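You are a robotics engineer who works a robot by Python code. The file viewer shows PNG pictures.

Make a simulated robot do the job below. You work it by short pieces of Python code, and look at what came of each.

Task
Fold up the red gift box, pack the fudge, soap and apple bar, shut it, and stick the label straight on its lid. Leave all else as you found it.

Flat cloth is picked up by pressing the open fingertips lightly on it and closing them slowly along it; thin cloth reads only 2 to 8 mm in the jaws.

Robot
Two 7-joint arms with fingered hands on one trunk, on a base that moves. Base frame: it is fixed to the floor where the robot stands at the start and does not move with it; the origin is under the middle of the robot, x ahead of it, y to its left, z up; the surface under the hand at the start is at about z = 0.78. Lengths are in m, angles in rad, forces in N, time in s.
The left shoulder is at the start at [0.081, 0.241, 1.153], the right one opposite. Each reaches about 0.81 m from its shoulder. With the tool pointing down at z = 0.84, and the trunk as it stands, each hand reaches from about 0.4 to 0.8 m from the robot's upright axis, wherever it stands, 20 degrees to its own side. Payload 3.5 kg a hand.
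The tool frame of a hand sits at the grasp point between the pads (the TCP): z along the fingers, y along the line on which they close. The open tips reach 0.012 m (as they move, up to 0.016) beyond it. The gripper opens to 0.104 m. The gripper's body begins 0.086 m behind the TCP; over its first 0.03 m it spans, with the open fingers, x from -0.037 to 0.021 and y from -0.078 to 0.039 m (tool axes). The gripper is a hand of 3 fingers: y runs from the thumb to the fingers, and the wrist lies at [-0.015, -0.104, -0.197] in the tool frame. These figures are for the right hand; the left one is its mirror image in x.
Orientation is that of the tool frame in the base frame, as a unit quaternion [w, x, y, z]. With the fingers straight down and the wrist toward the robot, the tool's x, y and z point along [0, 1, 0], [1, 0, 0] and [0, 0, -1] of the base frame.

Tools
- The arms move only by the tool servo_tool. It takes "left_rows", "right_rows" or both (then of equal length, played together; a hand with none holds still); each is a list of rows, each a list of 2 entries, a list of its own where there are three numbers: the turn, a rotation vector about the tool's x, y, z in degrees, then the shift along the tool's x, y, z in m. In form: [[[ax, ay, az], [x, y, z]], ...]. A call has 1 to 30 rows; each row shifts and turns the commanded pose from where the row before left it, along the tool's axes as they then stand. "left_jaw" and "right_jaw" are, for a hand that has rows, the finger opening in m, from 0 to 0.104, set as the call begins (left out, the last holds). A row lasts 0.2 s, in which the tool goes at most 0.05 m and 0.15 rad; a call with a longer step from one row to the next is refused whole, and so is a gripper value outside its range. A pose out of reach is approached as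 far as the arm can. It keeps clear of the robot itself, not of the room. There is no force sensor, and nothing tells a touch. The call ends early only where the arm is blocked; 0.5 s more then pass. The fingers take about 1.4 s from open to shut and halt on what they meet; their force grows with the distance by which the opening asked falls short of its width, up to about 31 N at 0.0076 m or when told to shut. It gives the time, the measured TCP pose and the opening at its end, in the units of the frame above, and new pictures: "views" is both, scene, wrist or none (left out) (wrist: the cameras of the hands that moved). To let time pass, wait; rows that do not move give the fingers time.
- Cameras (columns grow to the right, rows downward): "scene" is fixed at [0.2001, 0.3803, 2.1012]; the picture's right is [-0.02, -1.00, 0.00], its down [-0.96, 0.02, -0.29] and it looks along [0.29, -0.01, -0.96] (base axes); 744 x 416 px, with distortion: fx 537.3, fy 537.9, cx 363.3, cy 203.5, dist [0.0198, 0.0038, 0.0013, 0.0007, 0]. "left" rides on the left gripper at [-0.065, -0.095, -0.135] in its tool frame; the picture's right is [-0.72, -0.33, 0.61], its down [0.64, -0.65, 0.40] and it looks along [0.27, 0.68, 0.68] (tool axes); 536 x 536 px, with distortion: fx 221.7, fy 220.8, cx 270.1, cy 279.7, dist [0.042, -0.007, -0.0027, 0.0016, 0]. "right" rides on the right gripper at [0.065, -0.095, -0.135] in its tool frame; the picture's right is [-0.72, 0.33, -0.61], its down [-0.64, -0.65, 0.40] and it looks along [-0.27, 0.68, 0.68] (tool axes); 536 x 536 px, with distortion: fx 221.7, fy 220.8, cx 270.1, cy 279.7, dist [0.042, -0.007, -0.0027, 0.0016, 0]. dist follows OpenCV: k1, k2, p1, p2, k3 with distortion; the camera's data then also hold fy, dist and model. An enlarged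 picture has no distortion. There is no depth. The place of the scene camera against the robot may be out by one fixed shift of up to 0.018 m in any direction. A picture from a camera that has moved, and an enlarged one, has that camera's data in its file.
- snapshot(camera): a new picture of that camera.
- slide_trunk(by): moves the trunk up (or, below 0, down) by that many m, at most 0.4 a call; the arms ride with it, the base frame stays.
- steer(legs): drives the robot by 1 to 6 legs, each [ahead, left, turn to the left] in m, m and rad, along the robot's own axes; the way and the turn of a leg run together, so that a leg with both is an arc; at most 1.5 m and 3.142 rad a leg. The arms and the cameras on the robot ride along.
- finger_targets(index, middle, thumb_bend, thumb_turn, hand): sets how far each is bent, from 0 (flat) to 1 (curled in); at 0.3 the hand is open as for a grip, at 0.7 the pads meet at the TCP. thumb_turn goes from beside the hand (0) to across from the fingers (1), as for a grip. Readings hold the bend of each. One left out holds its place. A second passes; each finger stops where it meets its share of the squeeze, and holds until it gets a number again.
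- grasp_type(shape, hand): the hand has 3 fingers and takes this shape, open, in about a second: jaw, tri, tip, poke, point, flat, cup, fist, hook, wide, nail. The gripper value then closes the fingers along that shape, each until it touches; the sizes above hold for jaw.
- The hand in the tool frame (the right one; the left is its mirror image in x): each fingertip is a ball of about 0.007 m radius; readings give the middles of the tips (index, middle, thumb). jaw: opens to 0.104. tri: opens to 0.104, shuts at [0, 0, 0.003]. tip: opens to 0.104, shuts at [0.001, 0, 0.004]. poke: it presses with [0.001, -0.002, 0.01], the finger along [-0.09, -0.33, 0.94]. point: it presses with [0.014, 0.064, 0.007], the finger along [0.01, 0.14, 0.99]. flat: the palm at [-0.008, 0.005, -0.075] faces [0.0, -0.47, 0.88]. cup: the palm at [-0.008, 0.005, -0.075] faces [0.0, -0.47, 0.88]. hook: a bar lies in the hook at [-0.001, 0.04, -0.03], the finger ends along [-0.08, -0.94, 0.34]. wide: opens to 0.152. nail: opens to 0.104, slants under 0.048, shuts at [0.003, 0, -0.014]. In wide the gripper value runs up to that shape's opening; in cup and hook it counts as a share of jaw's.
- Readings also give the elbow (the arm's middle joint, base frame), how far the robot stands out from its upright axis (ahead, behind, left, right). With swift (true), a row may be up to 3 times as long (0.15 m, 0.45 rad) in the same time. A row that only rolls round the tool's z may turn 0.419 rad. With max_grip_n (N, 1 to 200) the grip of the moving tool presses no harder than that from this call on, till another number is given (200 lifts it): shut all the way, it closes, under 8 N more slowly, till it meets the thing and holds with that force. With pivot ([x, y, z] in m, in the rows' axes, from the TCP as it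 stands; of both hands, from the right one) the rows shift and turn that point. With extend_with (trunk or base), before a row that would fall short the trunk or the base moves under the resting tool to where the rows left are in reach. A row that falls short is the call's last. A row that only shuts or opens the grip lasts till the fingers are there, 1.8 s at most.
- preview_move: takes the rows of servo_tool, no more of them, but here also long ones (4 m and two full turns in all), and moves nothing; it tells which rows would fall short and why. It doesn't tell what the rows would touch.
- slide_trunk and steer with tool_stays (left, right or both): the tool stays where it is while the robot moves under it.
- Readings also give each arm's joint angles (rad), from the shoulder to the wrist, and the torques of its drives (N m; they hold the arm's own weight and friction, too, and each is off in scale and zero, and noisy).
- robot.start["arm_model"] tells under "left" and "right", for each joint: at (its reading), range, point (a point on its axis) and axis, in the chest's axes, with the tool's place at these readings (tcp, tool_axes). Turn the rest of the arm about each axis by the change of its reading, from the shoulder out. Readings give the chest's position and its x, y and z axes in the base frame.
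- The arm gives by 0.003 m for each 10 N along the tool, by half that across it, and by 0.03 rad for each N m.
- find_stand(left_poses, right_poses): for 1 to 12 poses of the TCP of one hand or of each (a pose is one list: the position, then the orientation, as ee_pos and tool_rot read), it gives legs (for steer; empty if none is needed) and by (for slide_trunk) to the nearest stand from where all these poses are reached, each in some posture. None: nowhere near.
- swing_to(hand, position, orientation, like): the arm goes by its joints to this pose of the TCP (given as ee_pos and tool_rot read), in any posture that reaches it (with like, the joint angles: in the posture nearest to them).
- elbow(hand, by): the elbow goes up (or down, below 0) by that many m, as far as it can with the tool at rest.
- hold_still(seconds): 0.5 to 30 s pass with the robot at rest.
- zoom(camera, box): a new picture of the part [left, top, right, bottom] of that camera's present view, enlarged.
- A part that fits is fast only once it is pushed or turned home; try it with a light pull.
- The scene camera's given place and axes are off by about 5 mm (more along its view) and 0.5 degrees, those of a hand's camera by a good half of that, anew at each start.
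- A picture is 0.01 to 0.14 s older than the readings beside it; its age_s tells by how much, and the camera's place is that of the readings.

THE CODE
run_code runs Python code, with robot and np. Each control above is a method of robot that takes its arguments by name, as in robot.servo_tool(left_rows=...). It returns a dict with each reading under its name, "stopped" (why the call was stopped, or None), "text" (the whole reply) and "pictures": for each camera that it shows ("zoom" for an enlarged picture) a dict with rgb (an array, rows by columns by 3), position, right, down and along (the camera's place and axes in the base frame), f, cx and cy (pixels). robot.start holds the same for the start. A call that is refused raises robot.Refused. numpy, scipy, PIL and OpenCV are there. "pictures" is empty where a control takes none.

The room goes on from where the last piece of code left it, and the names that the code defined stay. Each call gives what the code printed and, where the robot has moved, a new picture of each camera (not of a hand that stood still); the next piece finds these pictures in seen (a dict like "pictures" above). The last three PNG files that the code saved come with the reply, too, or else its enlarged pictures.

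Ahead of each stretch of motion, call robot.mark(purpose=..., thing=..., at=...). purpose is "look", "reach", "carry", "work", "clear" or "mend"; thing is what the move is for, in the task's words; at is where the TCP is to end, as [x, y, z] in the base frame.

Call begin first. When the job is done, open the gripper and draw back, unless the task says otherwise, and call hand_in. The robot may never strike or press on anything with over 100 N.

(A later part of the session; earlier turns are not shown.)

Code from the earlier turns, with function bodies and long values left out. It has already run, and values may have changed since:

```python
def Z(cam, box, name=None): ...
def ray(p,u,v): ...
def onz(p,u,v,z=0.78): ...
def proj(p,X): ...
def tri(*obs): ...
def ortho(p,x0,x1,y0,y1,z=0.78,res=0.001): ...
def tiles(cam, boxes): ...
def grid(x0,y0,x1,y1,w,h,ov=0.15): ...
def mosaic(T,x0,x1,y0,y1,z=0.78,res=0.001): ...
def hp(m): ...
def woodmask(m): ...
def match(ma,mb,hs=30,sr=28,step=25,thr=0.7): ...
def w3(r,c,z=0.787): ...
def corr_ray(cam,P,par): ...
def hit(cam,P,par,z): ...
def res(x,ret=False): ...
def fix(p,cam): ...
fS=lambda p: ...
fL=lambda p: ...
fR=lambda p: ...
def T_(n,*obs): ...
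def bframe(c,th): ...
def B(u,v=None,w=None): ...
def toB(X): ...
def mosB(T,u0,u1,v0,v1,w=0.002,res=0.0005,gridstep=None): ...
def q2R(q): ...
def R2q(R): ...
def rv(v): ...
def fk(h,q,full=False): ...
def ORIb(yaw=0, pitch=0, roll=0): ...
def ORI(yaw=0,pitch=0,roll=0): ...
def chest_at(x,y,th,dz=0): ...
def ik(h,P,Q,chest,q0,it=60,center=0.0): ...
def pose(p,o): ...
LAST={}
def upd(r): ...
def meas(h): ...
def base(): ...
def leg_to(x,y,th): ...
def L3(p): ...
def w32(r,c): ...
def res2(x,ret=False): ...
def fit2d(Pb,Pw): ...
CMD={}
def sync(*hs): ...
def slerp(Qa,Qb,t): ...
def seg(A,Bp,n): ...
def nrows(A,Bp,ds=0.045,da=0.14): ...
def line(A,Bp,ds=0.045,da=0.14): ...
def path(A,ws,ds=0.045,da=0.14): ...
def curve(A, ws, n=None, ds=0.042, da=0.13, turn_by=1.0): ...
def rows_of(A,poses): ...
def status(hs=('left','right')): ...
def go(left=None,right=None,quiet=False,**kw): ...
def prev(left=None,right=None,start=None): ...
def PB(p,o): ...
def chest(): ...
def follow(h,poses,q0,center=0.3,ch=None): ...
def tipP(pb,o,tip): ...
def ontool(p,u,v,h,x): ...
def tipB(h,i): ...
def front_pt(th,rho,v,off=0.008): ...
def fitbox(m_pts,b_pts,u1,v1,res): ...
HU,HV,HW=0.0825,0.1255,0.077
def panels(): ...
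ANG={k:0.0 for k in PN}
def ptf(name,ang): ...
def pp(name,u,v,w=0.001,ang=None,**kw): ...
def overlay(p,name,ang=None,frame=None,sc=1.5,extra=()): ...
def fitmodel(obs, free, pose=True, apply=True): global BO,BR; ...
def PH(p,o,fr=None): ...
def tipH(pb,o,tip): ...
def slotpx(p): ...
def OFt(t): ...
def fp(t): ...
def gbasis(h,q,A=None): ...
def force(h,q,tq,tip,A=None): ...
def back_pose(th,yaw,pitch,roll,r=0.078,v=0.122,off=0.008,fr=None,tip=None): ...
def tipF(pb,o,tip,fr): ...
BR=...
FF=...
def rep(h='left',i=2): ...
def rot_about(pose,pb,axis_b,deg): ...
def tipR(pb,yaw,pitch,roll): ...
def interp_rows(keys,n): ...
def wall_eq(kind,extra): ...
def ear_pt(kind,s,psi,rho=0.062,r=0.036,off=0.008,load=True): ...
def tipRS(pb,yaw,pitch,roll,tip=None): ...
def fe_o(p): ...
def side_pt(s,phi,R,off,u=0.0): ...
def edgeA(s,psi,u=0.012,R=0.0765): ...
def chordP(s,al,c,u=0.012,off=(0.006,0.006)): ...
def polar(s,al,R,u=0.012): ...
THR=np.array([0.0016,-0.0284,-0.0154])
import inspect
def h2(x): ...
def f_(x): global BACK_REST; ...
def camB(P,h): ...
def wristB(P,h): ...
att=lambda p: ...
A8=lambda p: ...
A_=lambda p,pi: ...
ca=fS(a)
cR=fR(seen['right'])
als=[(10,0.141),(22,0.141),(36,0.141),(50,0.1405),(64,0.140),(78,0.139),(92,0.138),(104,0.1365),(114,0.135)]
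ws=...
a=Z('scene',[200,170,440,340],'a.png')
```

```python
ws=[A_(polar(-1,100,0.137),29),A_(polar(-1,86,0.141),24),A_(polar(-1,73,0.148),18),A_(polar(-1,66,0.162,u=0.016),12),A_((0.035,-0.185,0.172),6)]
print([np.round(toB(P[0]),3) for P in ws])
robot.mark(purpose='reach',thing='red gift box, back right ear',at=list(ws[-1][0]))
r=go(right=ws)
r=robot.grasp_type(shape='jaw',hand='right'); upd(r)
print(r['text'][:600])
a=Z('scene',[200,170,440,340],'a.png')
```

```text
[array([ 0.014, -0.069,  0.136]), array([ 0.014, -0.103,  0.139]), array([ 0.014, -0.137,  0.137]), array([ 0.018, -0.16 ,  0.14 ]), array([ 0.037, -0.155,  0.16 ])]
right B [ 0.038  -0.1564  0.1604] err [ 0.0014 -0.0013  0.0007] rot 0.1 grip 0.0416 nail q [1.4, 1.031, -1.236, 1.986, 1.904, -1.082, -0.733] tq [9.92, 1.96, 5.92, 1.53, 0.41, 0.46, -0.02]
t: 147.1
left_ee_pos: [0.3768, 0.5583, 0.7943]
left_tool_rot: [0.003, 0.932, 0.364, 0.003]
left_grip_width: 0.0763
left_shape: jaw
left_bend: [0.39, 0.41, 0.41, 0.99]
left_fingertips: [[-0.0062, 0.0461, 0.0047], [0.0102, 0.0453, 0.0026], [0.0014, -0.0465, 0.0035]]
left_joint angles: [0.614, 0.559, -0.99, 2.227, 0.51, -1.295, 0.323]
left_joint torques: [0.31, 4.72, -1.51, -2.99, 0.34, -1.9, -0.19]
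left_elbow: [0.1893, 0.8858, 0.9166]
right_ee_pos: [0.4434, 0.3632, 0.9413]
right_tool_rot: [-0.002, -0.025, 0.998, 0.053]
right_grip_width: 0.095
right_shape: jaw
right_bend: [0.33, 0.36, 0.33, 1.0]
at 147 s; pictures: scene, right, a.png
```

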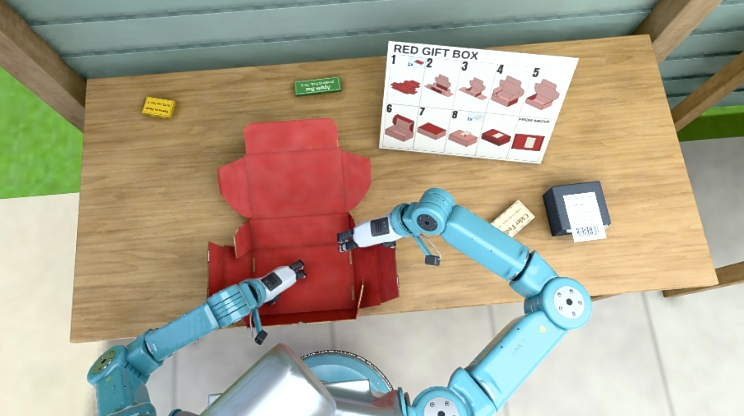

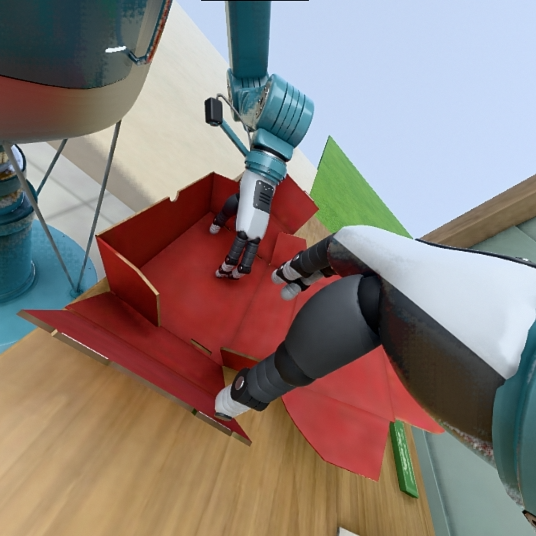

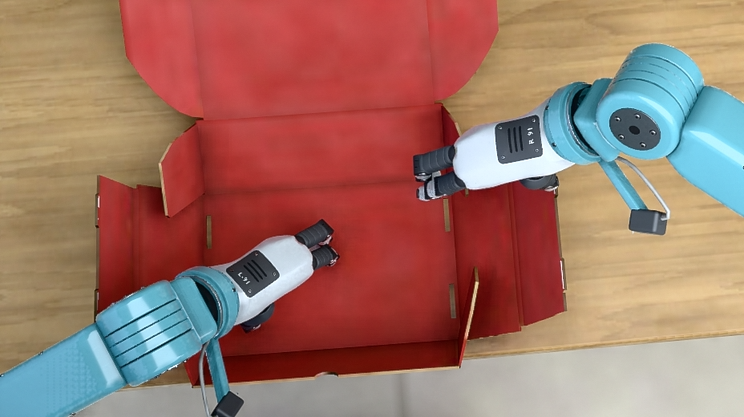

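```python
ca=fS(a); cR=fR(seen['right'])
obs=[(ca,209,231,'base',0.0433,0.1198,0.002),(ca,447,215,'base',0.0433,-0.1195,0.002),(ca,452,301,'base',-0.0433,-0.1195,0.002),
(ca,565,310,'inR',-0.0757,-0.2868,0.001),(cR,19,311,'inR',-0.0757,-0.2868,0.001),(cR,251,445,'inR',0.0757,-0.2868,0.001),(ca,521,331,'sideR',-0.0825,-0.2043,0.002),
(ca,460,366,'front',-0.1595,-0.123,0.001),(ca,193,387,'front',-0.1595,0.123,0.001),(cR,96,236,'front',-0.1595,-0.123,0.001),(cR,214,172,'front',-0.1595,0.123,0.001),
(ca,475,267,'feR',-0.0845,-0.2,0.001),(cR,160,327,'feR',-0.0845,-0.2,0.001),(cR,159,292,'feR',-0.142,-0.2,0.001),
(ca,168,215,'beL',0.0845,0.2,0.001),(ca,161,163,'beL',0.1415,0.2,0.001),
(ca,442,103,'back',0.159,-0.123,0.002),(ca,198,120,'back',0.159,0.123,0.002),
(ca,98,175,'inL',0.0757,0.2868,0.001),(ca,138,185,'sideL',0.0825,0.2043,0.002),(cR,380,481,'dustR',0.288,-0.1837,0.002)]
ANG.update(sideR=45,stripR=14,inR=14)
fitmodel(obs,['front','feR','beL','back','sideL','inL','sideR','inR'],pose=True)
print(np.round(pp('inR',0,-0.2868),4), [np.round(tipB('right',i),4) for i in range(3)])
overlay(cR,'o2.png',sc=2)
from scipy.spatial.transform import Rotation as Rot
def earframe(th,psi,s=-1):
    t,p=np.radians(th),np.radians(psi)
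    rh=np.array([np.cos(t),0,np.sin(t)]); nh=np.array([-np.sin(t),0,np.cos(t)]); vo=np.array([0,s,0.])
    return np.array([HU,s*0.123,0.001]),rh,vo*np.cos(p)+nh*np.sin(p),-vo*np.sin(p)+nh*np.cos(p)
def earpinch(th,psi,lean=0,pitch=0,n=0.055,r=0.042,s=-1,d=(0,0,0)):
    o,rh,e,m=earframe(th,psi,s)
    P=o+r*rh+n*e+np.array(d)
    y=m; z=np.array([0,0,-1.]); z=z-y*(z@y); z/=np.linalg.norm(z); x=np.cross(y,z)
    Q=np.c_[x,y,z]
    # lean>0: wrist toward the robot
    Q=Q@Rot.from_rotvec([0,np.radians(lean)*(1 if s==-1 else -1)*-1,0]).as_matrix()
    Q=Q@Rot.from_rotvec([-np.radians(pitch),0,0]).as_matrix()
    P=P-0.004*Q[:,2]
    return (B(P),BR@Q)
for args in ((31,98,-12,-5),(60,105,0,0),(90,110,12,-8)):
    P=earpinch(*args); print(args,np.round(toB(P[0]),4),'z',np.round(BR.T@P[1][:,2],2),'y',np.round(BR.T@P[1][:,1],2),np.round(wristB(P,'right'),3),np.round(camB(P,'right'),3))
```

```text
shift [0.0004 0.001 ] turn -0.09 {'front': 67.6, 'feR': 76.4, 'beL': 72.3, 'back': 32.0, 'sideL': 48.8, 'inL': 17.9, 'sideR': 43.7, 'inR': 6.0} res mm [0.8 2.2 2.  0.9 3.3 3.6 2.3 2.2 2.9 2.8 2.8 4.3 2.8 2.  3.5 0.7 0.5 2.1 1.3 1.5 2.3]
BO [0.3985 0.5185 0.781 ] heading 2.66
[ 0.     -0.2196  0.1291] [array([ 0.0329, -0.1023,  0.1628]), array([ 0.0487, -0.1059,  0.1607]), array([ 0.0358, -0.2154,  0.1524])]
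(31, 98, -12, -5) [ 0.0913 -0.1146  0.0731] z [-0.22 -0.19 -0.96] y [ 0.05  0.98 -0.2 ] [ 0.144 -0.181  0.28 ] [ 0.053 -0.176  0.235]
(60, 105, 0, 0) [ 0.0576 -0.1083  0.0679] z [-0.03 -0.13 -0.99] y [ 0.22  0.97 -0.13] [ 0.055 -0.187  0.277] [-0.023 -0.168  0.214]
(90, 110, 12, -8) [ 0.0302 -0.1034  0.0469] z [ 0.15 -0.2  -0.97] y [ 0.37  0.92 -0.14] [-0.023 -0.165  0.255] [-0.084 -0.142  0.177]
at 147 s; pictures: o2.png
```

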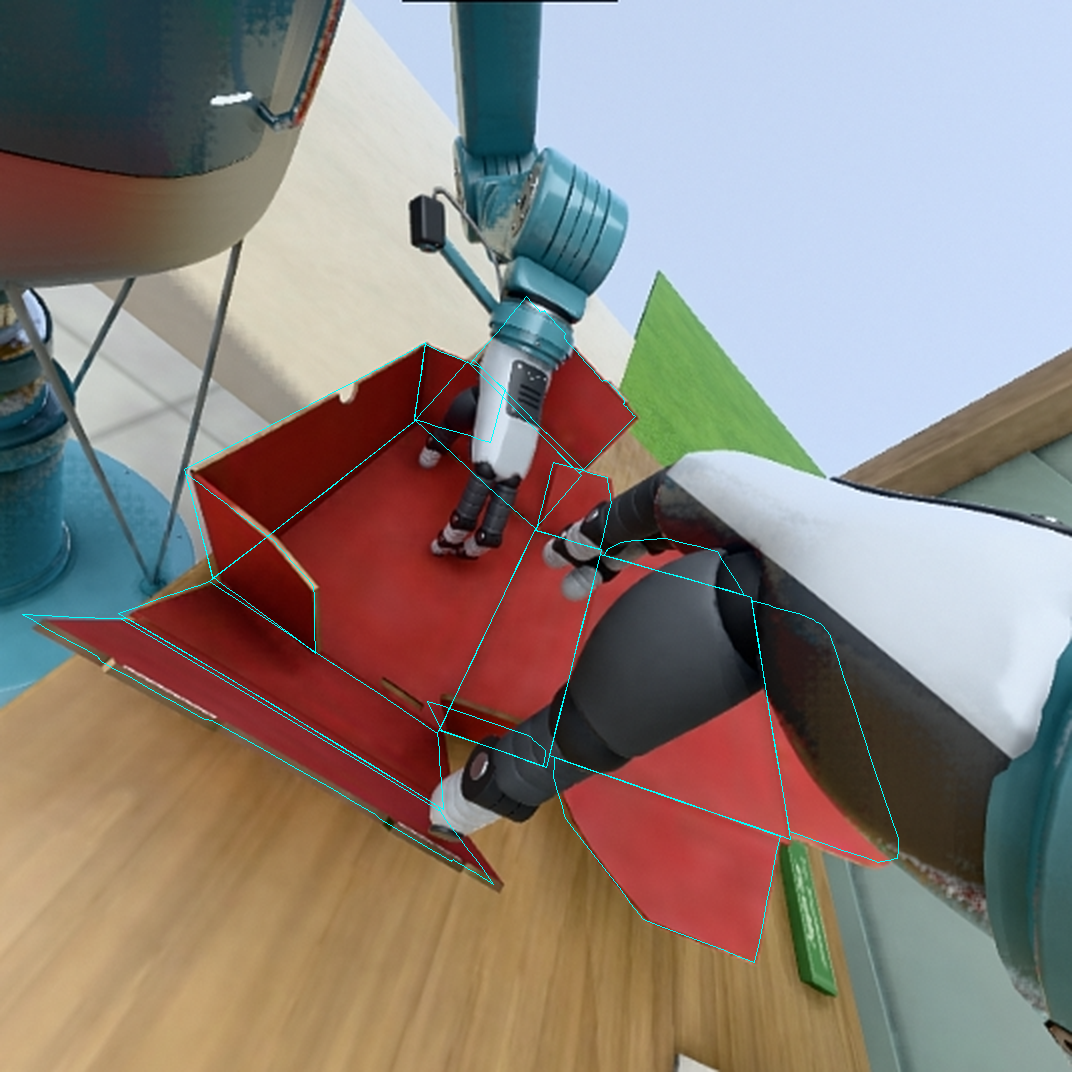

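```python
P0=earpinch(32,96,-12,-5)
Pa=(P0[0]-0.045*P0[1][:,2]+BR@np.array([-0.008,-0.012,0]),P0[1])
Pb=(P0[0]-0.02*P0[1][:,2]+BR@np.array([0,-0.002,0]),P0[1])
pth=path(CMD['right'],[Pa,Pb,P0])
arc=[earpinch(th,96+14*(th-32)/58,-12+24*(th-32)/58,-5-3*(th-32)/58) for th in (40,50,60,70,80,87,90)]
print(len(pth),robot.preview_move(right_rows=rows_of(CMD['right'],pth+arc))['text'])
robot.mark(purpose='reach',thing='red gift box, back right ear',at=list(P0[0]))
r=go(right=pth,right_jaw=0.056)
print([np.round(tipB('right',i),4) for i in range(3)])
```

```text
5 every row is in reach
right fingertips at the last pose, as now bent (base frame): [[0.447, 0.47, 0.816], [0.464, 0.468, 0.819], [0.415, 0.36, 0.835]]
right B [ 0.0883 -0.1174  0.0735] err [-0.0016 -0.0008  0.    ] rot 0.4 grip 0.056 jaw q [1.443, 0.599, -1.424, 1.489, 1.772, -1.262, -0.635] tq [13.53, 1.21, 5.92, 1.98, 0.36, 0.22, 0.02]
[array([ 0.0831, -0.0835,  0.0648]), array([ 0.0994, -0.0833,  0.061 ]), array([ 0.0869, -0.1527,  0.077 ])]
at 149 s; pictures: scene, right
```

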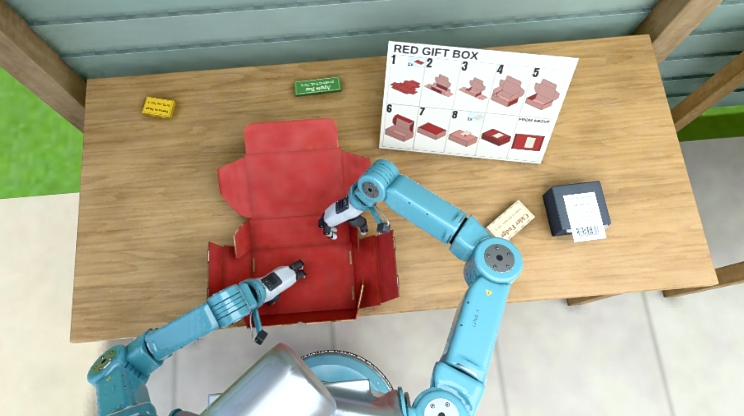

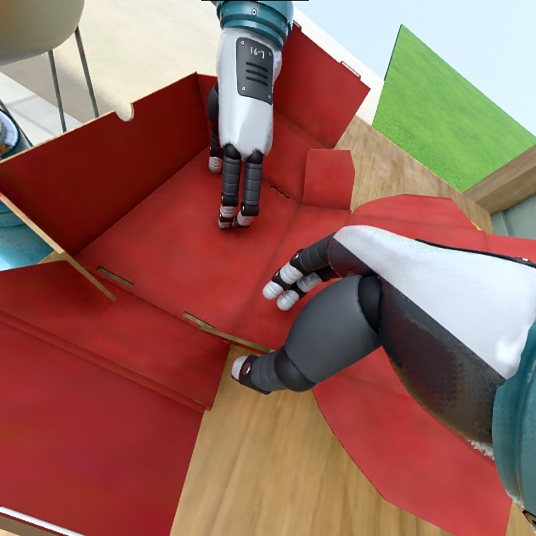

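```python
robot.mark(purpose='reach',thing='red gift box, back right ear',at=list(P0[0]))
r=go(right=[P0],right_jaw=0.0,max_grip_n=18)
print([np.round(tipB('right',i),4) for i in range(3)],FF('right'))
e=Z('right',[170,250,350,430],'e.png')
```

```text
right B [ 0.0883 -0.1172  0.0739] err [-0.0017 -0.0006  0.0004] rot 0.2 grip 0.0001 jaw q [1.442, 0.6, -1.422, 1.492, 1.772, -1.26, -0.634] tq [13.96, 0.9, 6.11, 1.66, 0.31, 0.14, -0.08]
[array([ 0.0821, -0.1154,  0.0708]), array([ 0.098 , -0.1143,  0.0678]), array([ 0.0873, -0.1277,  0.0726])] [ 0.5 -0.2  0.1]
at 152 s; pictures: scene, right, e.png
```

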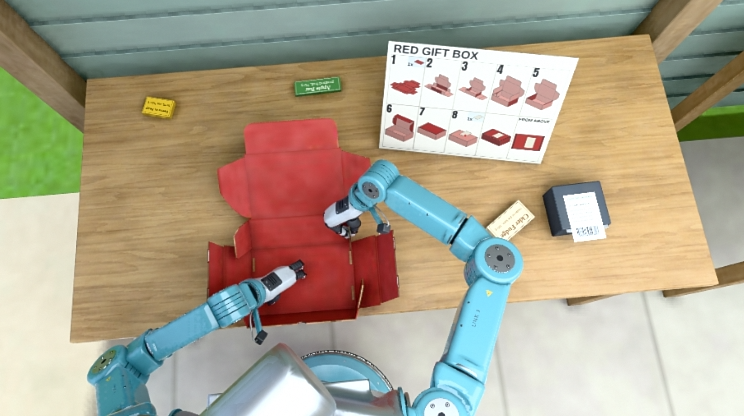

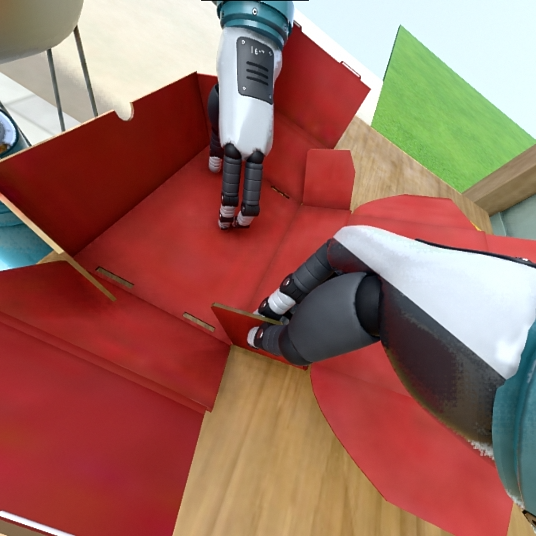

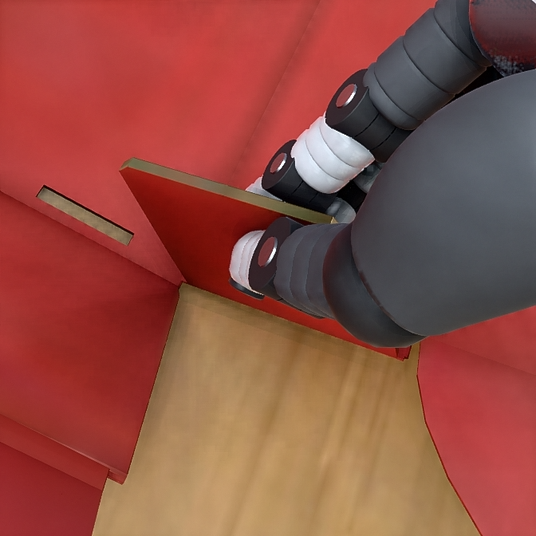

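```python
robot.mark(purpose='work',thing='red gift box, back wall',at=list(arc[-1][0]))
r=go(right=arc)
print([np.round(tipB('right',i),4) for i in range(3)],FF('right'),FF('left'))
a=Z('scene',[200,170,440,340],'a.png')
```

```text
right B [ 0.0314 -0.103   0.0513] err [0.0011 0.0004 0.0044] rot 0.7 grip 0.0001 jaw q [1.363, 0.789, -1.573, 2.185, 0.864, -1.051, 0.246] tq [7.93, 1.24, 3.7, 3.0, 0.52, 0.08, 0.24]
[array([ 0.0277, -0.1   ,  0.046 ]), array([ 0.0434, -0.1035,  0.0518]), array([ 0.0302, -0.1127,  0.0497])] [-3.1  0.  -3.2] [  0.3  -0.3 -23.2]
at 154 s; pictures: scene, right, a.png
```

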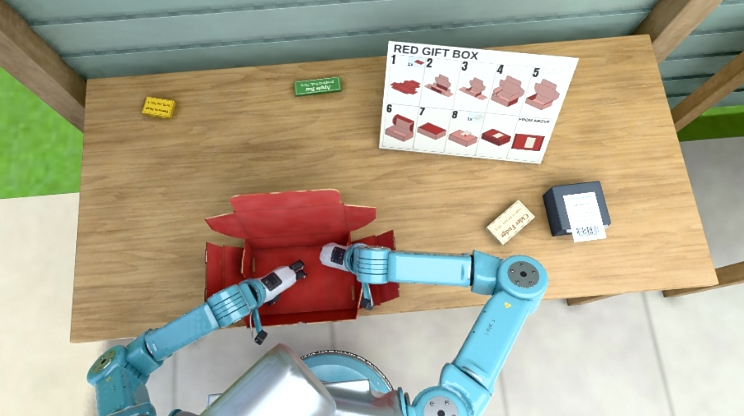

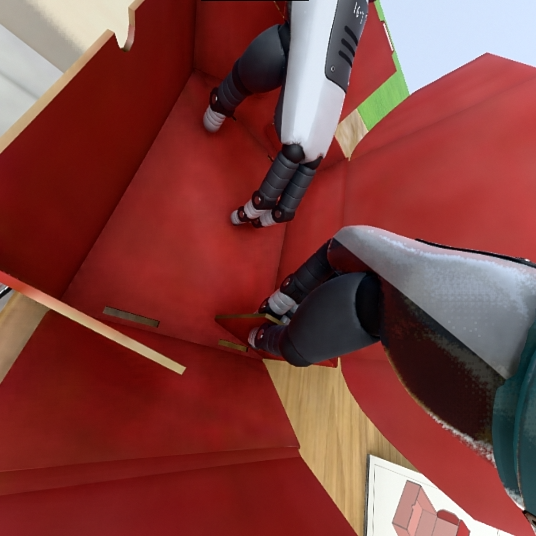

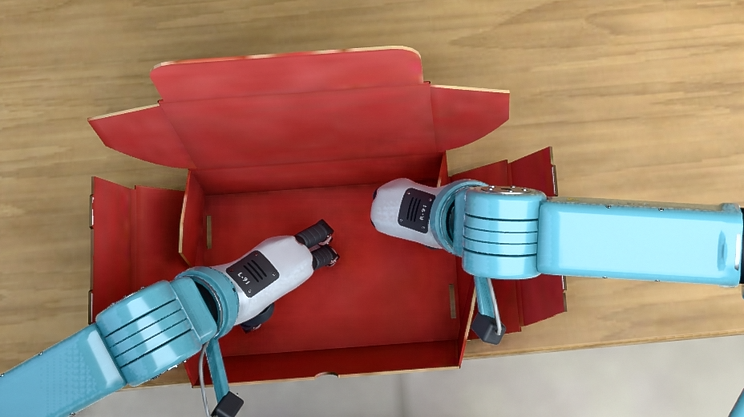

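```python
ca=fS(a); cR=fR(seen['right'])
ANG.update(back=84,beR=108,beL=80)
obs=[(ca,209,231,'base',0.0433,0.1198,0.002),(ca,452,301,'base',-0.0433,-0.1195,0.002),
(ca,460,366,'front',-0.1595,-0.123,0.001),(ca,193,387,'front',-0.1595,0.123,0.001),
(ca,445,151,'back',0.159,-0.123,0.001),(ca,189,169,'back',0.159,0.123,0.001),
(ca,88,119,'dustL',0.288,0.1837,0.001),(ca,509,92,'dustR',0.288,-0.1837,0.001),(cR,487,53,'dustL',0.229,0.1837,0.001),
(ca,92,177,'inL',0.0757,0.2868,0.001),(ca,136,186,'sideL',0.0825,0.2043,0.002),(ca,180,252,'beL',0.1415,0.2,0.001),(cR,216,316,'beR',0.1415,-0.2,0.001)]
fitmodel(obs,['front','beL','beR','back','sideL','inL','lid'],pose=False)
overlay(ca,'o1.png')
print(chest()); print(LAST.keys())
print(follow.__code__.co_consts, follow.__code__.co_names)
```

```text
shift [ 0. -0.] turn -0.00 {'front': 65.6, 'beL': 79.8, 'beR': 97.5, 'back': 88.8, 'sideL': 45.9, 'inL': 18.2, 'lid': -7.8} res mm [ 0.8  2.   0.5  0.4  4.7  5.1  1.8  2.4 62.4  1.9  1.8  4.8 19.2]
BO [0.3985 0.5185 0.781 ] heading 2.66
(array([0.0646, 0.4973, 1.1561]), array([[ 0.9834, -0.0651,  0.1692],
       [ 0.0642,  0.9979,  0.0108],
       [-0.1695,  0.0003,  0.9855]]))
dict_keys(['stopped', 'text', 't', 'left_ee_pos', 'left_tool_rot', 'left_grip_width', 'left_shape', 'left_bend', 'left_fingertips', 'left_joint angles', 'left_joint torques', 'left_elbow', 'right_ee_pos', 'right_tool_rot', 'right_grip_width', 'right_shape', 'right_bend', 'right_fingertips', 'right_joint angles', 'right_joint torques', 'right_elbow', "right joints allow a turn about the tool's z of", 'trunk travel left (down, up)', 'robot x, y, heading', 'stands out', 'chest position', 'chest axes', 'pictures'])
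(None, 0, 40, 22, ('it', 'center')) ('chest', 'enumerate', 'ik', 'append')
at 154 s; pictures: o1.png
```

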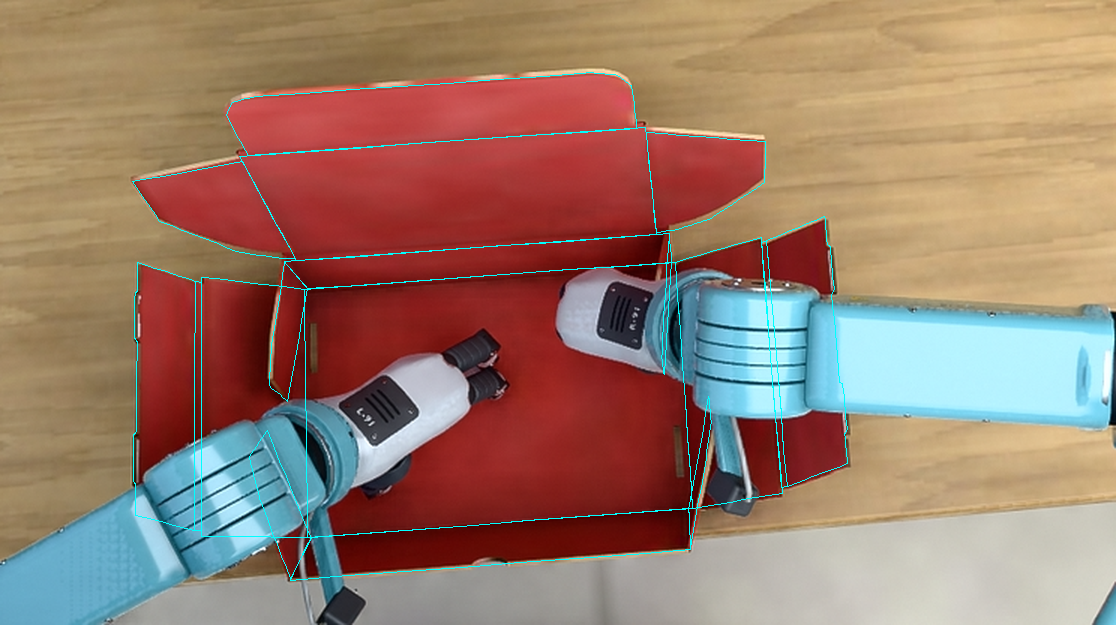

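```python
ANG.update(back=83,lid=0,beR=108)
obs=[(ca,460,366,'front',-0.1595,-0.123,0.001),(ca,193,387,'front',-0.1595,0.123,0.001),
(ca,445,151,'back',0.159,-0.123,0.001),(ca,189,169,'back',0.159,0.123,0.001),
(ca,88,119,'dustL',0.288,0.1837,0.001),(ca,509,92,'dustR',0.288,-0.1837,0.001),(cR,487,53,'dustL',0.288,0.1837,0.001),
(ca,92,177,'inL',0.0757,0.2868,0.001),(ca,136,186,'sideL',0.0825,0.2043,0.002),(ca,180,252,'beL',0.1415,0.2,0.001),(cR,216,316,'beR',0.1415,-0.2,0.001)][:-1]
fitmodel(obs,['front','beL','back','sideL','inL','lid'],pose=False)
overlay(cR,'o2.png',sc=2)
print(LAST['trunk travel left (down, up)'],LAST['robot x, y, heading'],LAST["right joints allow a turn about the tool's z of"])
```

```text
shift [-0.  0.] turn 0.00 {'front': 65.6, 'beL': 81.1, 'back': 84.9, 'sideL': 45.9, 'inL': 18.2, 'lid': -2.4} res mm [0.5 0.4 0.6 0.2 0.3 1.  3.8 1.9 1.8 0.1]
BO [0.3985 0.5185 0.781 ] heading 2.66
[-0.25, 0.504] [0.006, 0.496, 0.062] [1.222, -3.491]
at 154 s; pictures: o2.png
```

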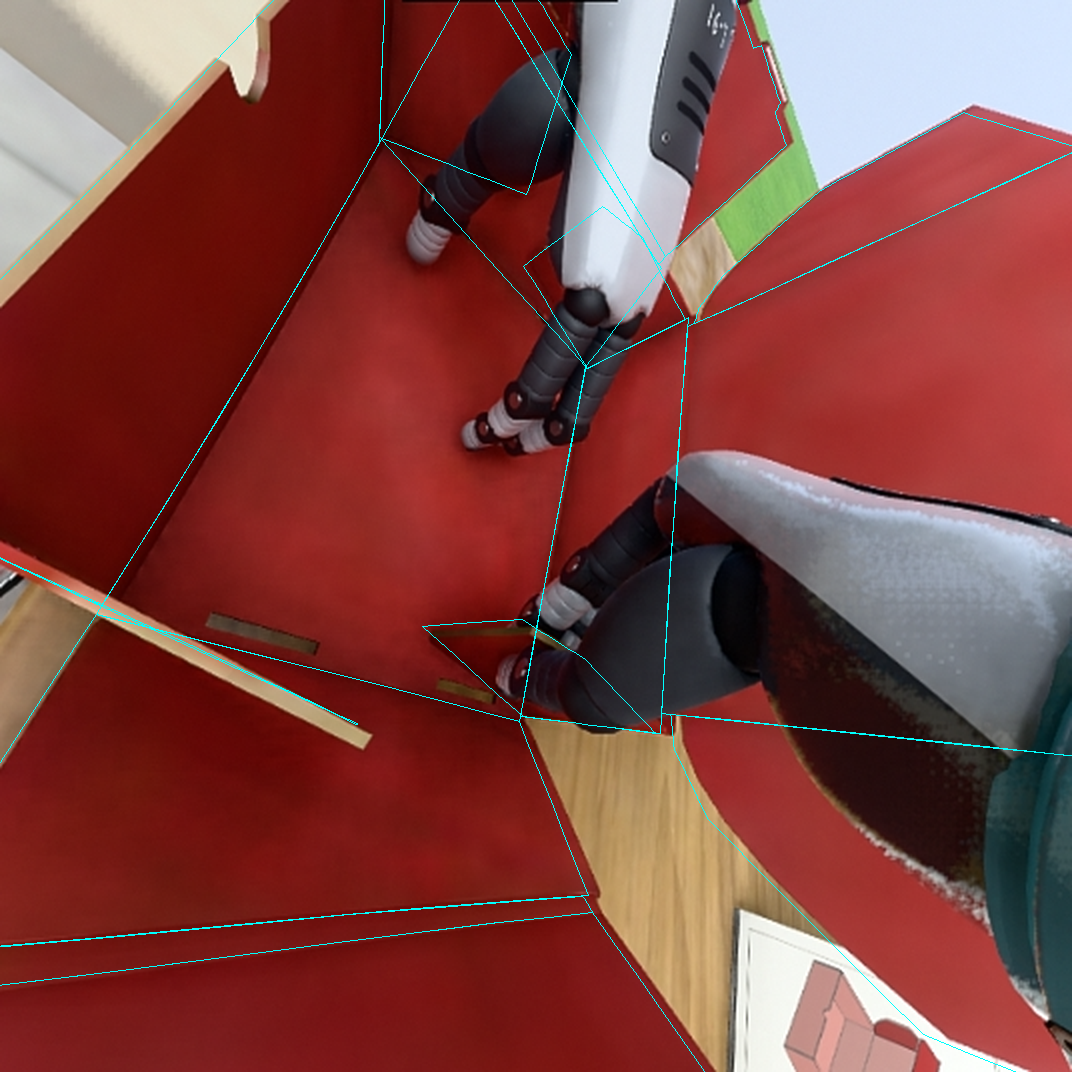

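```python
def pose_tf(thumb,fing_vh,lean,w=0.104,hand='left',which='mid'):
    """thumb ball centre (box), (v,h) of finger-pair centre; lean>0: wrist outward (left for left hand)"""
    L=w+0.015; t=np.array(thumb,float)
    dv,dh=fing_vh[0]-t[1],fing_vh[1]-t[2]
    du=np.sqrt(L*L-dv*dv-dh*dh); y=np.array([du,dv,dh])/L
    z=np.array([0,0,-1.]); z=z-y*(z@y); z/=np.linalg.norm(z); x=np.cross(y,z)
    Q=np.c_[x,y,z]@Rot.from_rotvec([0,-np.radians(lean)*(1 if hand=='left' else -1),0]).as_matrix()
    P=t+y*L/2-0.003*Q[:,2]
    return (B(P),BR@Q)
def tipsB(P,w=0.104,hand='left'):
    sx=-1 if hand=='left' else 1; yy=w/2+0.0075
    return [np.round(toB(P[0]+P[1]@np.array(t)),4) for t in ((0.006*sx,yy,0.003),(-0.011*sx,yy,0.004),(0,-yy,0.002))]
K=[pose_tf((-0.125,0.245,0.100),(0.228,0.150),18),
   pose_tf((-0.125,0.235,0.070),(0.218,0.108),18),
   pose_tf((-0.125,0.185,0.070),(0.165,0.122),15),
   pose_tf((-0.123,0.135,0.068),(0.118,0.124),12),
   pose_tf((-0.119,0.112,0.066),(0.102,0.120),10),
   pose_tf((-0.092,0.108,0.062),(0.088,0.110),6),
   pose_tf((-0.092,0.104,0.058),(0.077,0.092),0),
   pose_tf((-0.092,0.100,0.056),(0.074,0.066),-6)]
for P in K: print(tipsB(P),np.round(wristB(P,'left'),3),np.round(camB(P,'left'),3))
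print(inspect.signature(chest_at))
ql=np.array(LAST['left_joint angles']); qr=np.array(LAST['right_joint angles'])
res=follow('left',[CMD['left']],ql); print(res)
```

```text
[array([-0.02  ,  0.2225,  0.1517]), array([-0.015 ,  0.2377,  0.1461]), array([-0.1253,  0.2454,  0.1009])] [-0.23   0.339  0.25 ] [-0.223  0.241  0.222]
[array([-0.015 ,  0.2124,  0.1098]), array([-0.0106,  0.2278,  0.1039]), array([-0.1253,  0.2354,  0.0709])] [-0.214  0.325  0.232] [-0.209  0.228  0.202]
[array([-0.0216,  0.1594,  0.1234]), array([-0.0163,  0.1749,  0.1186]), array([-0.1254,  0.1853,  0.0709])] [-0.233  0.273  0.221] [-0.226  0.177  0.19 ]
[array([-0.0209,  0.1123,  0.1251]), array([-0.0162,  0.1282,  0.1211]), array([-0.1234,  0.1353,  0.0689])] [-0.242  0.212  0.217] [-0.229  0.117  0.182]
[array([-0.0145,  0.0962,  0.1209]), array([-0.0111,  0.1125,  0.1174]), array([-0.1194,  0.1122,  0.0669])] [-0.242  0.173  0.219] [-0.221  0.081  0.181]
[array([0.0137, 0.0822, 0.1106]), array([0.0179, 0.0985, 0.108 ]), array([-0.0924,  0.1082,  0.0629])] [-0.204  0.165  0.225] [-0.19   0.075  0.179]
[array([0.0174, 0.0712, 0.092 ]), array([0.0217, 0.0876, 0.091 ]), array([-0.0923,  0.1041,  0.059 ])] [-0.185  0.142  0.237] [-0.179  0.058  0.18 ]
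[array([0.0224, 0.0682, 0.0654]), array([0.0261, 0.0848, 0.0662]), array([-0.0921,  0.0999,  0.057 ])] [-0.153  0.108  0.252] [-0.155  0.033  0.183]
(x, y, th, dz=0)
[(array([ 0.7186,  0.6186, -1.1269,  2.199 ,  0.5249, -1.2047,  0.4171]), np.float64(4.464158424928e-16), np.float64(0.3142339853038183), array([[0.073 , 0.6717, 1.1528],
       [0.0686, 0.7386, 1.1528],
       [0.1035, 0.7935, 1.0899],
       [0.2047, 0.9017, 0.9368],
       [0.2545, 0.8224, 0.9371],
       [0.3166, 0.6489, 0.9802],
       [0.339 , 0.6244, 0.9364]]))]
at 154 s; pictures: none, as the robot has not moved
```

```python
def evalstand(h,poses,q0,start,dx,dy=0,dz=0,dth=0,verbose=False):
    x0,y0,t0=LAST['robot x, y, heading']
    q=np.array(q0)
    for f in np.linspace(0,1,6)[1:]:
        ch=chest_at(x0+dx*f,y0+dy*f,t0+dth*f,dz*f)
        q=follow(h,[start],q,ch=ch)[0][0]
    res=follow(h,poses,q,ch=ch)
    err=max(r_[1] for r_ in res); mar=min(r_[2] for r_ in res)
    if verbose:
        for r_ in res: print(np.round(r_[0],2),round(r_[1],4),round(r_[2],2),np.round(r_[3][3],2))
    return round(err,4),round(mar,2)
up=PB((-0.04,0.07,0.16),(-35,12,0))
pl=path(CMD['left'],[up]+K)
for dx,dy,dz in ((0,0,0),(0,0,0.15),(-0.08,0,0),(-0.12,0,0),(-0.16,0,0),(-0.2,0,0),(-0.12,0,0.08),(-0.12,-0.06,0),(-0.16,-0.06,0)):
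    print(dx,dy,dz,evalstand('left',pl,ql,CMD['left'],dx,dy,dz),evalstand('right',[CMD['right']],qr,CMD['right'],dx,dy,dz))
print([j['range'] for j in robot.start['arm_model']['left']['joints']] if 'joints' in robot.start['arm_model']['left'] else robot.start['arm_model']['left'])
evalstand('left',pl,ql,CMD['left'],-0.16,0,0,verbose=True)
```

```text
0 0 0 (np.float64(0.2573), np.float64(0.0)) (np.float64(0.0), np.float64(0.33))
0 0 0.15 (np.float64(0.0), np.float64(0.09)) (np.float64(0.0), np.float64(0.68))
-0.08 0 0 (np.float64(0.0398), np.float64(0.0)) (np.float64(0.0), np.float64(0.64))
-0.12 0 0 (np.float64(0.0), np.float64(0.06)) (np.float64(0.0), np.float64(0.82))
-0.16 0 0 (np.float64(0.0), np.float64(0.18)) (np.float64(0.0), np.float64(0.88))
-0.2 0 0 (np.float64(0.0), np.float64(0.32)) (np.float64(0.0), np.float64(0.82))
-0.12 0 0.08 (np.float64(0.0), np.float64(0.23)) (np.float64(0.0), np.float64(0.92))
-0.12 -0.06 0 (np.float64(0.0), np.float64(0.06)) (np.float64(0.0), np.float64(0.84))
-0.16 -0.06 0 (np.float64(0.0), np.float64(0.18)) (np.float64(0.0), np.float64(0.77))
{'at': [-0.50196, 0.66776, 1.06081, 2.39948, 1.17949, -1.48475, -0.00803], 'range': [[-1.15192, 2.96706], [-0.40143, 2.56563], [-2.56563, 2.56563], [0.03491, 2.51327], [-2.86234, 2.86234], [-2.00713, 2.00713], [-3.00197, 3.00197]], 'point': [[0.02, 0.1735, 0.0], [0.02, 0.2405, 0.0], [-0.0142, 0.2966, -0.0623], [-0.0742, 0.447, -0.2007], [-0.0007, 0.4741, -0.1495], [0.14, 0.4754, -0.0229], [0.1802, 0.4753, -0.0604]], 'axis': [[0.0, -1.0, 0.0], [0.8767, 0.0, -0.4811], [0.3778, -0.6192, 0.6884], [0.6196, -0.3834, -0.6849], [-0.7434, -0.0067, -0.6688], [0.0036, -1.0, 0.006], [-0.7302, 0.0015, 0.6832]], 'slides': [False, False, False, False, False, False, False], 'tcp': [0.2768, 0.46, -0.1992], 'tool_axes':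 [[0.0019, 1.0, -0.0002], [0.9851, -0.0018, 0.172], [0.172, -0.0005, -0.9851]]}
[ 1.06  0.5  -1.13  1.73  0.82 -1.04  0.27] 0.0 0.78 [0.13 0.88 0.99]
[ 1.1   0.56 -1.11  1.87  0.78 -1.09  0.41] 0.0 0.64 [0.12 0.89 1.  ]
[ 1.15  0.61 -1.1   1.99  0.76 -1.14  0.55] 0.0 0.52 [0.13 0.91 1.02]
[ 1.22  0.66 -1.11  2.09  0.74 -1.19  0.69] 0.0 0.42 [0.13 0.92 1.04]
[ 1.09  0.83 -1.04  2.2   0.68 -1.08  0.77] 0.0 0.31 [0.08 0.96 1.03]
[ 0.91  0.98 -0.92  2.27  0.61 -0.94  0.85] 0.0 0.24 [0.03 0.99 1.03]
[ 0.69  1.14 -0.78  2.3   0.53 -0.76  0.96] 0.0 0.21 [-0.02  1.01  1.04]
[ 0.41  1.27 -0.59  2.3   0.39 -0.57  1.16] 0.0 0.21 [-0.06  1.03  1.06]
[ 0.47  1.16 -0.65  2.23  0.5  -0.67  1.02] 0.0 0.28 [-0.04  1.01  1.03]
[ 0.41  1.05 -0.61  2.28  0.36 -0.74  1.01] 0.0 0.24 [-0.04  1.    1.  ]
[ 0.37  0.93 -0.6   2.31  0.24 -0.8   0.98] 0.0 0.2 [-0.04  0.98  0.97]
[ 0.37  0.8  -0.62  2.33  0.13 -0.91  0.94] 0.0 0.19 [-0.04  0.95  0.94]
[ 0.37  0.67 -0.65  2.33  0.02 -1.    0.9 ] 0.0 0.18 [-0.03  0.92  0.91]
[ 0.39  0.51 -0.7   2.3  -0.11 -1.16  0.87] 0.0 0.21 [-0.02  0.88  0.89]
[ 0.53  0.49 -0.74  2.18  0.01 -1.18  0.79] 0.0 0.33 [0.02 0.87 0.9 ]
[ 0.6   0.48 -0.79  2.15  0.05 -1.26  0.78] 0.0 0.37 [0.04 0.87 0.91]
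[ 0.68  0.46 -0.85  2.11  0.09 -1.34  0.77] 0.0 0.4 [0.06 0.87 0.92]
[ 0.79  0.44 -0.93  2.04  0.17 -1.45  0.79] 0.0 0.47 [0.08 0.86 0.93]
[ 0.92  0.42 -1.03  1.96  0.26 -1.54  0.84] 0.0 0.47 [0.11 0.85 0.95]
at 154 s; pictures: none, as the robot has not moved
```

```python
Pp=(CMD['right'][0]+BR@np.array([-0.003,0,-0.009]),CMD['right'][1])
robot.mark(purpose='work',thing='red gift box, back wall',at=list(Pp[0]))
r=go(right=seg(CMD['right'],Pp,2),right_jaw=0.0,max_grip_n=200)
print([np.round(tipB('right',i),4) for i in range(3)],FF('right'),FF('left'))
a=Z('scene',[200,170,440,340],'a.png')
```

```text
right B [ 0.0279 -0.1009  0.0426] err [0.0006 0.0025 0.0047] rot 1.0 grip 0.0001 jaw q [1.34, 0.787, -1.58, 2.189, 0.829, -1.045, 0.26] tq [6.98, 1.54, 2.53, 1.66, 0.26, -0.22, 0.18]
[array([ 0.024 , -0.0976,  0.0378]), array([ 0.0382, -0.102 ,  0.0422]), array([ 0.025 , -0.1098,  0.0411])] [-0.6  0.3 -8.5] [ -0.1  -0.  -22.1]
at 154 s; pictures: scene, right, a.png
```

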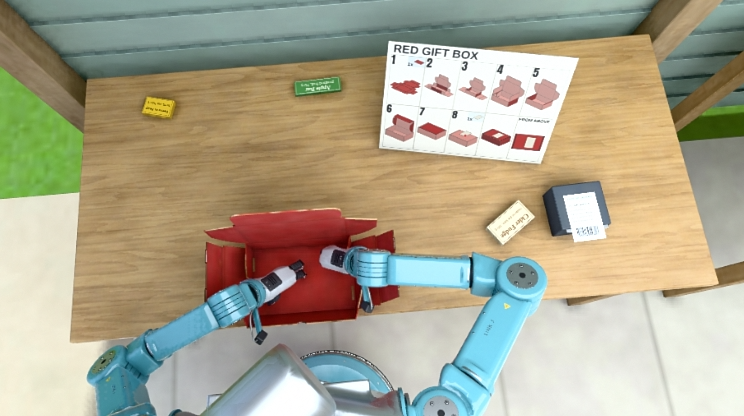

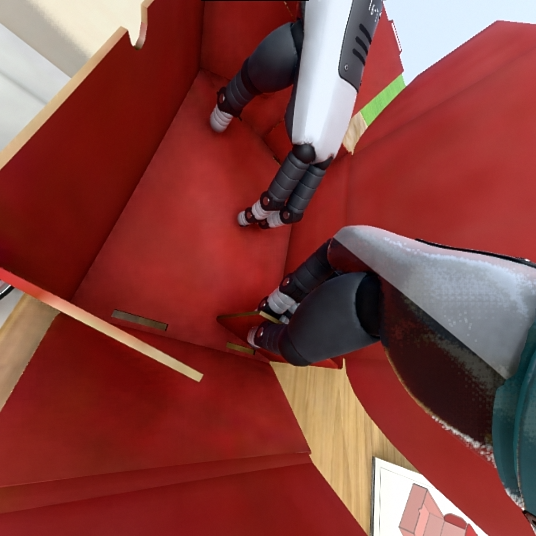

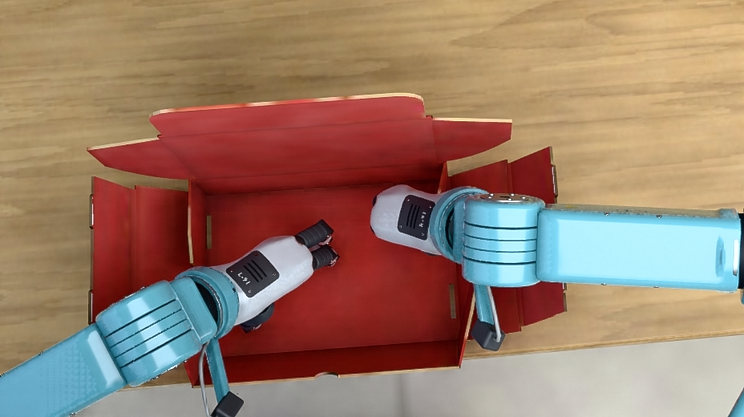

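```python
ca=fS(a); cR=fR(seen['right'])
ANG.update(back=91,lid=-2,beR=112,beL=87)
obs=[(ca,460,366,'front',-0.1595,-0.123,0.001),(ca,193,387,'front',-0.1595,0.123,0.001),
(ca,446,161,'back',0.159,-0.123,0.001),(ca,189,179,'back',0.159,0.123,0.001),
(ca,87,149,'dustL',0.288,0.1837,0.001),(ca,511,121,'dustR',0.288,-0.1837,0.001),(cR,495,20,'dustL',0.288,0.1837,0.001),
(ca,92,177,'inL',0.0757,0.2868,0.001),(ca,135,186,'sideL',0.0825,0.2043,0.002),(ca,191,263,'beL',0.1415,0.2,0.001)]
fitmodel(obs,['front','beL','back','sideL','inL','lid'],pose=False)
overlay(ca,'o1.png')
e=Z('right',[170,260,350,440],'e.png')
```

```text
shift [-0.  0.] turn 0.00 {'front': 65.6, 'beL': 87.3, 'back': 92.6, 'sideL': 44.8, 'inL': 20.1, 'lid': -2.7} res mm [0.5 0.4 0.2 0.5 0.5 1.5 3.1 1.7 1.5 0.7]
BO [0.3985 0.5185 0.781 ] heading 2.66
at 154 s; pictures: o1.png, e.png
```

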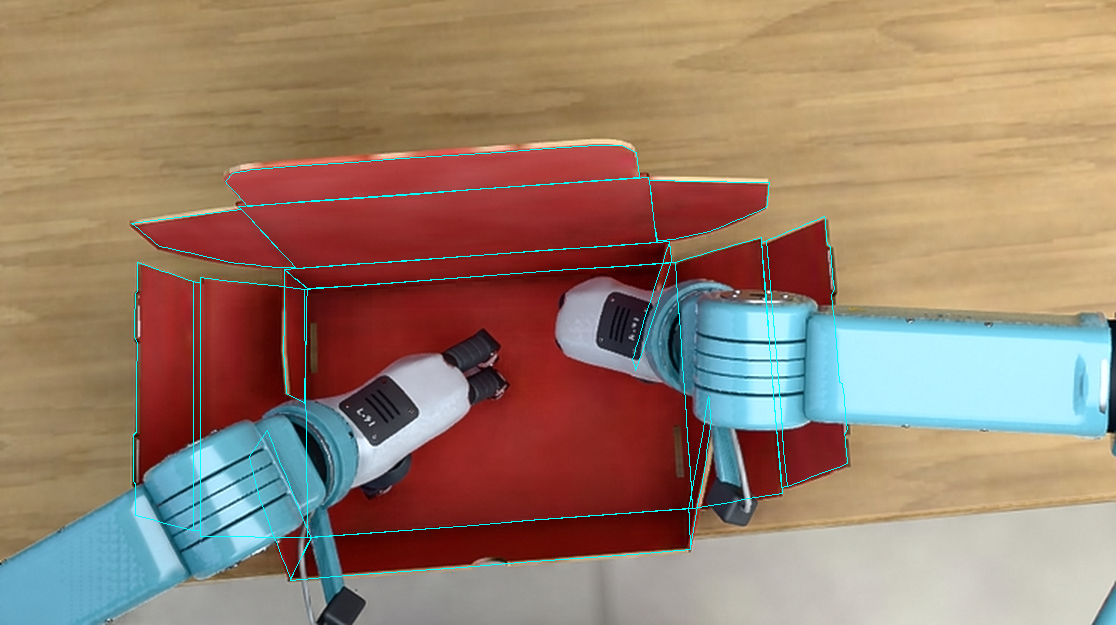

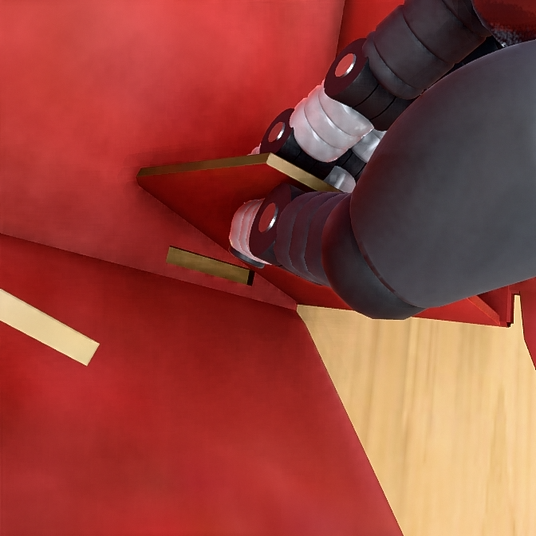

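```python
up=PB((-0.045,0.075,0.165),(-33,14,0))
pl=path(CMD['left'],[PB((-0.02,0.045,0.03),(-50,0,0)),PB((-0.022,0.047,0.09),(-45,4,0)),up])
print(robot.preview_move(left_rows=rows_of(CMD['left'],pl))['text'])
robot.mark(purpose='reach',thing='red gift box, left side flap',at=list(up[0]))
r=go(left=pl,left_jaw=0.104)
print(FF('right'))
cmdR=CMD['right']; cmdL=CMD['left']; mR0=meas('right')
r=robot.steer(legs=[[-0.18,0,0]],tool_stays='both'); upd(r)
print(r['stopped'],r['robot x, y, heading']); status(); print(FF('right'), np.round(meas('right')[0]-mR0[0],4))
a=Z('scene',[200,170,440,340],'a.png')
```

```text
left hand would fall short: row 4, 5 (row 4: joint 4 at its end (1 is at the shoulder); short by 0.02 m and 0.07 rad; the last pose is in reach with the trunk moved by 0.1 m; with extend_with the robot looks for a place from which the rows are in reach)
left fingertips at the last pose, as now bent (base frame): [[0.387, 0.563, 0.953], [0.394, 0.578, 0.954], [0.312, 0.615, 0.931]]
left B [-0.0262  0.0556  0.1101] err [ 0.0188 -0.0194 -0.0549] rot 11.4 grip 0.0988 jaw q [0.67, 0.567, -0.86, 2.51, 0.511, -1.538, 0.529] tq [6.88, 1.37, 3.11, 2.34, -0.39, 0.6, 0.02]
[ 0.7 -0.4 -8. ]
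None [-0.1769, 0.4791, 0.066]
left B [-0.0312  0.0544  0.1097] err [ 0.0138 -0.0206 -0.0553] rot 11.4 grip 0.0989 jaw q [0.949, 0.424, -0.778, 1.819, 0.763, -1.278, 0.173] tq [11.53, 0.02, 4.21, 3.01, -0.14, 0.59, 0.08]
right B [ 0.0252 -0.102   0.0434] err [-0.002   0.0014  0.0055] rot 0.6 grip 0.0001 jaw q [1.443, 0.494, -1.503, 1.367, 1.3, -0.89, -0.37] tq [10.56, 0.04, 3.66, 1.07, 0.31, -0.17, 0.04]
[-0.4  0.9 -7.3] [-0.0022 -0.0007  0.0008]
at 160 s; pictures: scene, left, a.png
```

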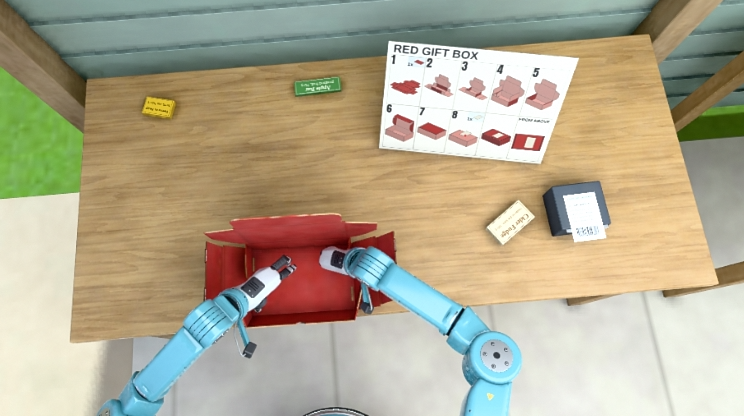

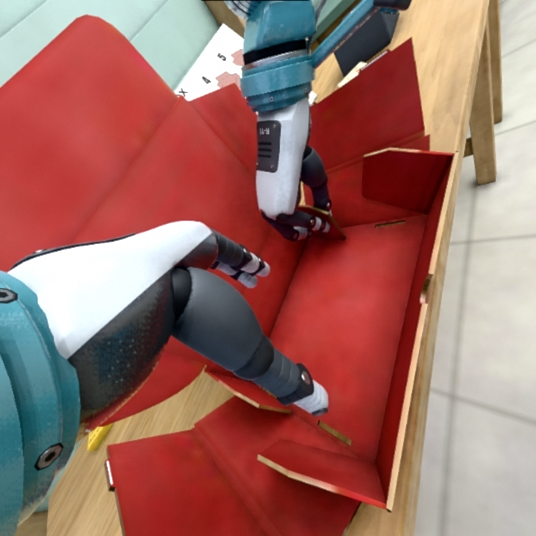

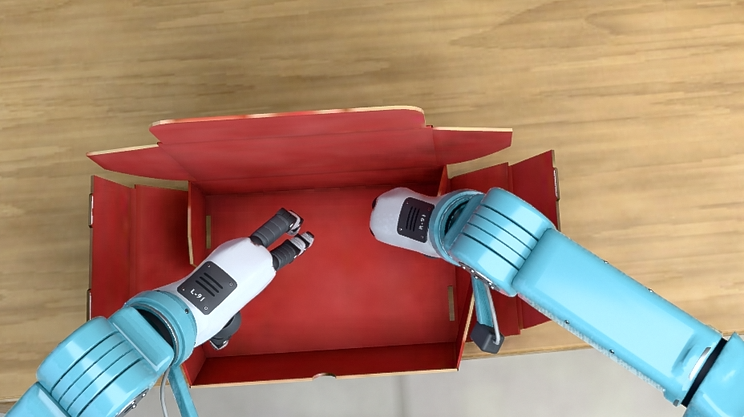

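```python
sync('left'); CMD['right']=(CMD['right'][0]+np.array([-0.0022,-0.0007,0.0008]),CMD['right'][1])
ca=fS(a); cL=fL(seen['left'])
obs=[(ca,208,232,'base',0.0433,0.1198,0.002),(ca,450,304,'base',-0.0433,-0.1195,0.002),(cL,334,433,'base',-0.0433,0.1198,0.002),(cL,391,223,'base',-0.0433,-0.1195,0.002),
(ca,457,369,'front',-0.1595,-0.123,0.001),(ca,191,387,'front',-0.1595,0.123,0.001),(cL,390,510,'front',-0.1595,0.123,0.001),(cL,456,152,'front',-0.1595,-0.123,0.001),
(ca,445,165,'back',0.159,-0.123,0.001),(ca,188,181,'back',0.159,0.123,0.001),(cL,204,368,'back',0.159,0.123,0.001),
(ca,86,155,'dustL',0.288,0.1837,0.001),(ca,512,130,'dustR',0.288,-0.1837,0.001),
(ca,91,176,'inL',0.0757,0.2868,0.001),(cL,108,446,'inL',0.0757,0.2868,0.001),(ca,134,186,'sideL',0.0825,0.2043,0.002),(cL,195,425,'sideL',0.0825,0.2043,0.002),(ca,190,264,'beL',0.1415,0.2,0.001),
(cL,259,457,'feL',-0.142,0.2,0.001),(ca,553,150,'inR',0.0757,-0.2868,0.001)]
fitmodel(obs,['front','beL','back','sideL','inL','lid','feL','sideR'],pose=True)
overlay(ca,'o1.png'); overlay(cL,'o3.png',sc=2)
```

```text
shift [-0.0032  0.0017] turn -0.56 {'front': 67.1, 'beL': 88.0, 'back': 91.6, 'sideL': 46.6, 'inL': 17.8, 'lid': 0.4, 'feL': 74.5, 'sideR': 42.0} res mm [0.6 1.  0.6 1.2 0.6 0.9 0.7 0.5 1.  0.9 4.4 0.9 0.9 0.7 0.7 0.6 0.6 0.8 0.6 0.2]
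BO [0.3953 0.52   0.781 ] heading 2.10
at 160 s; pictures: o1.png, o3.png
```

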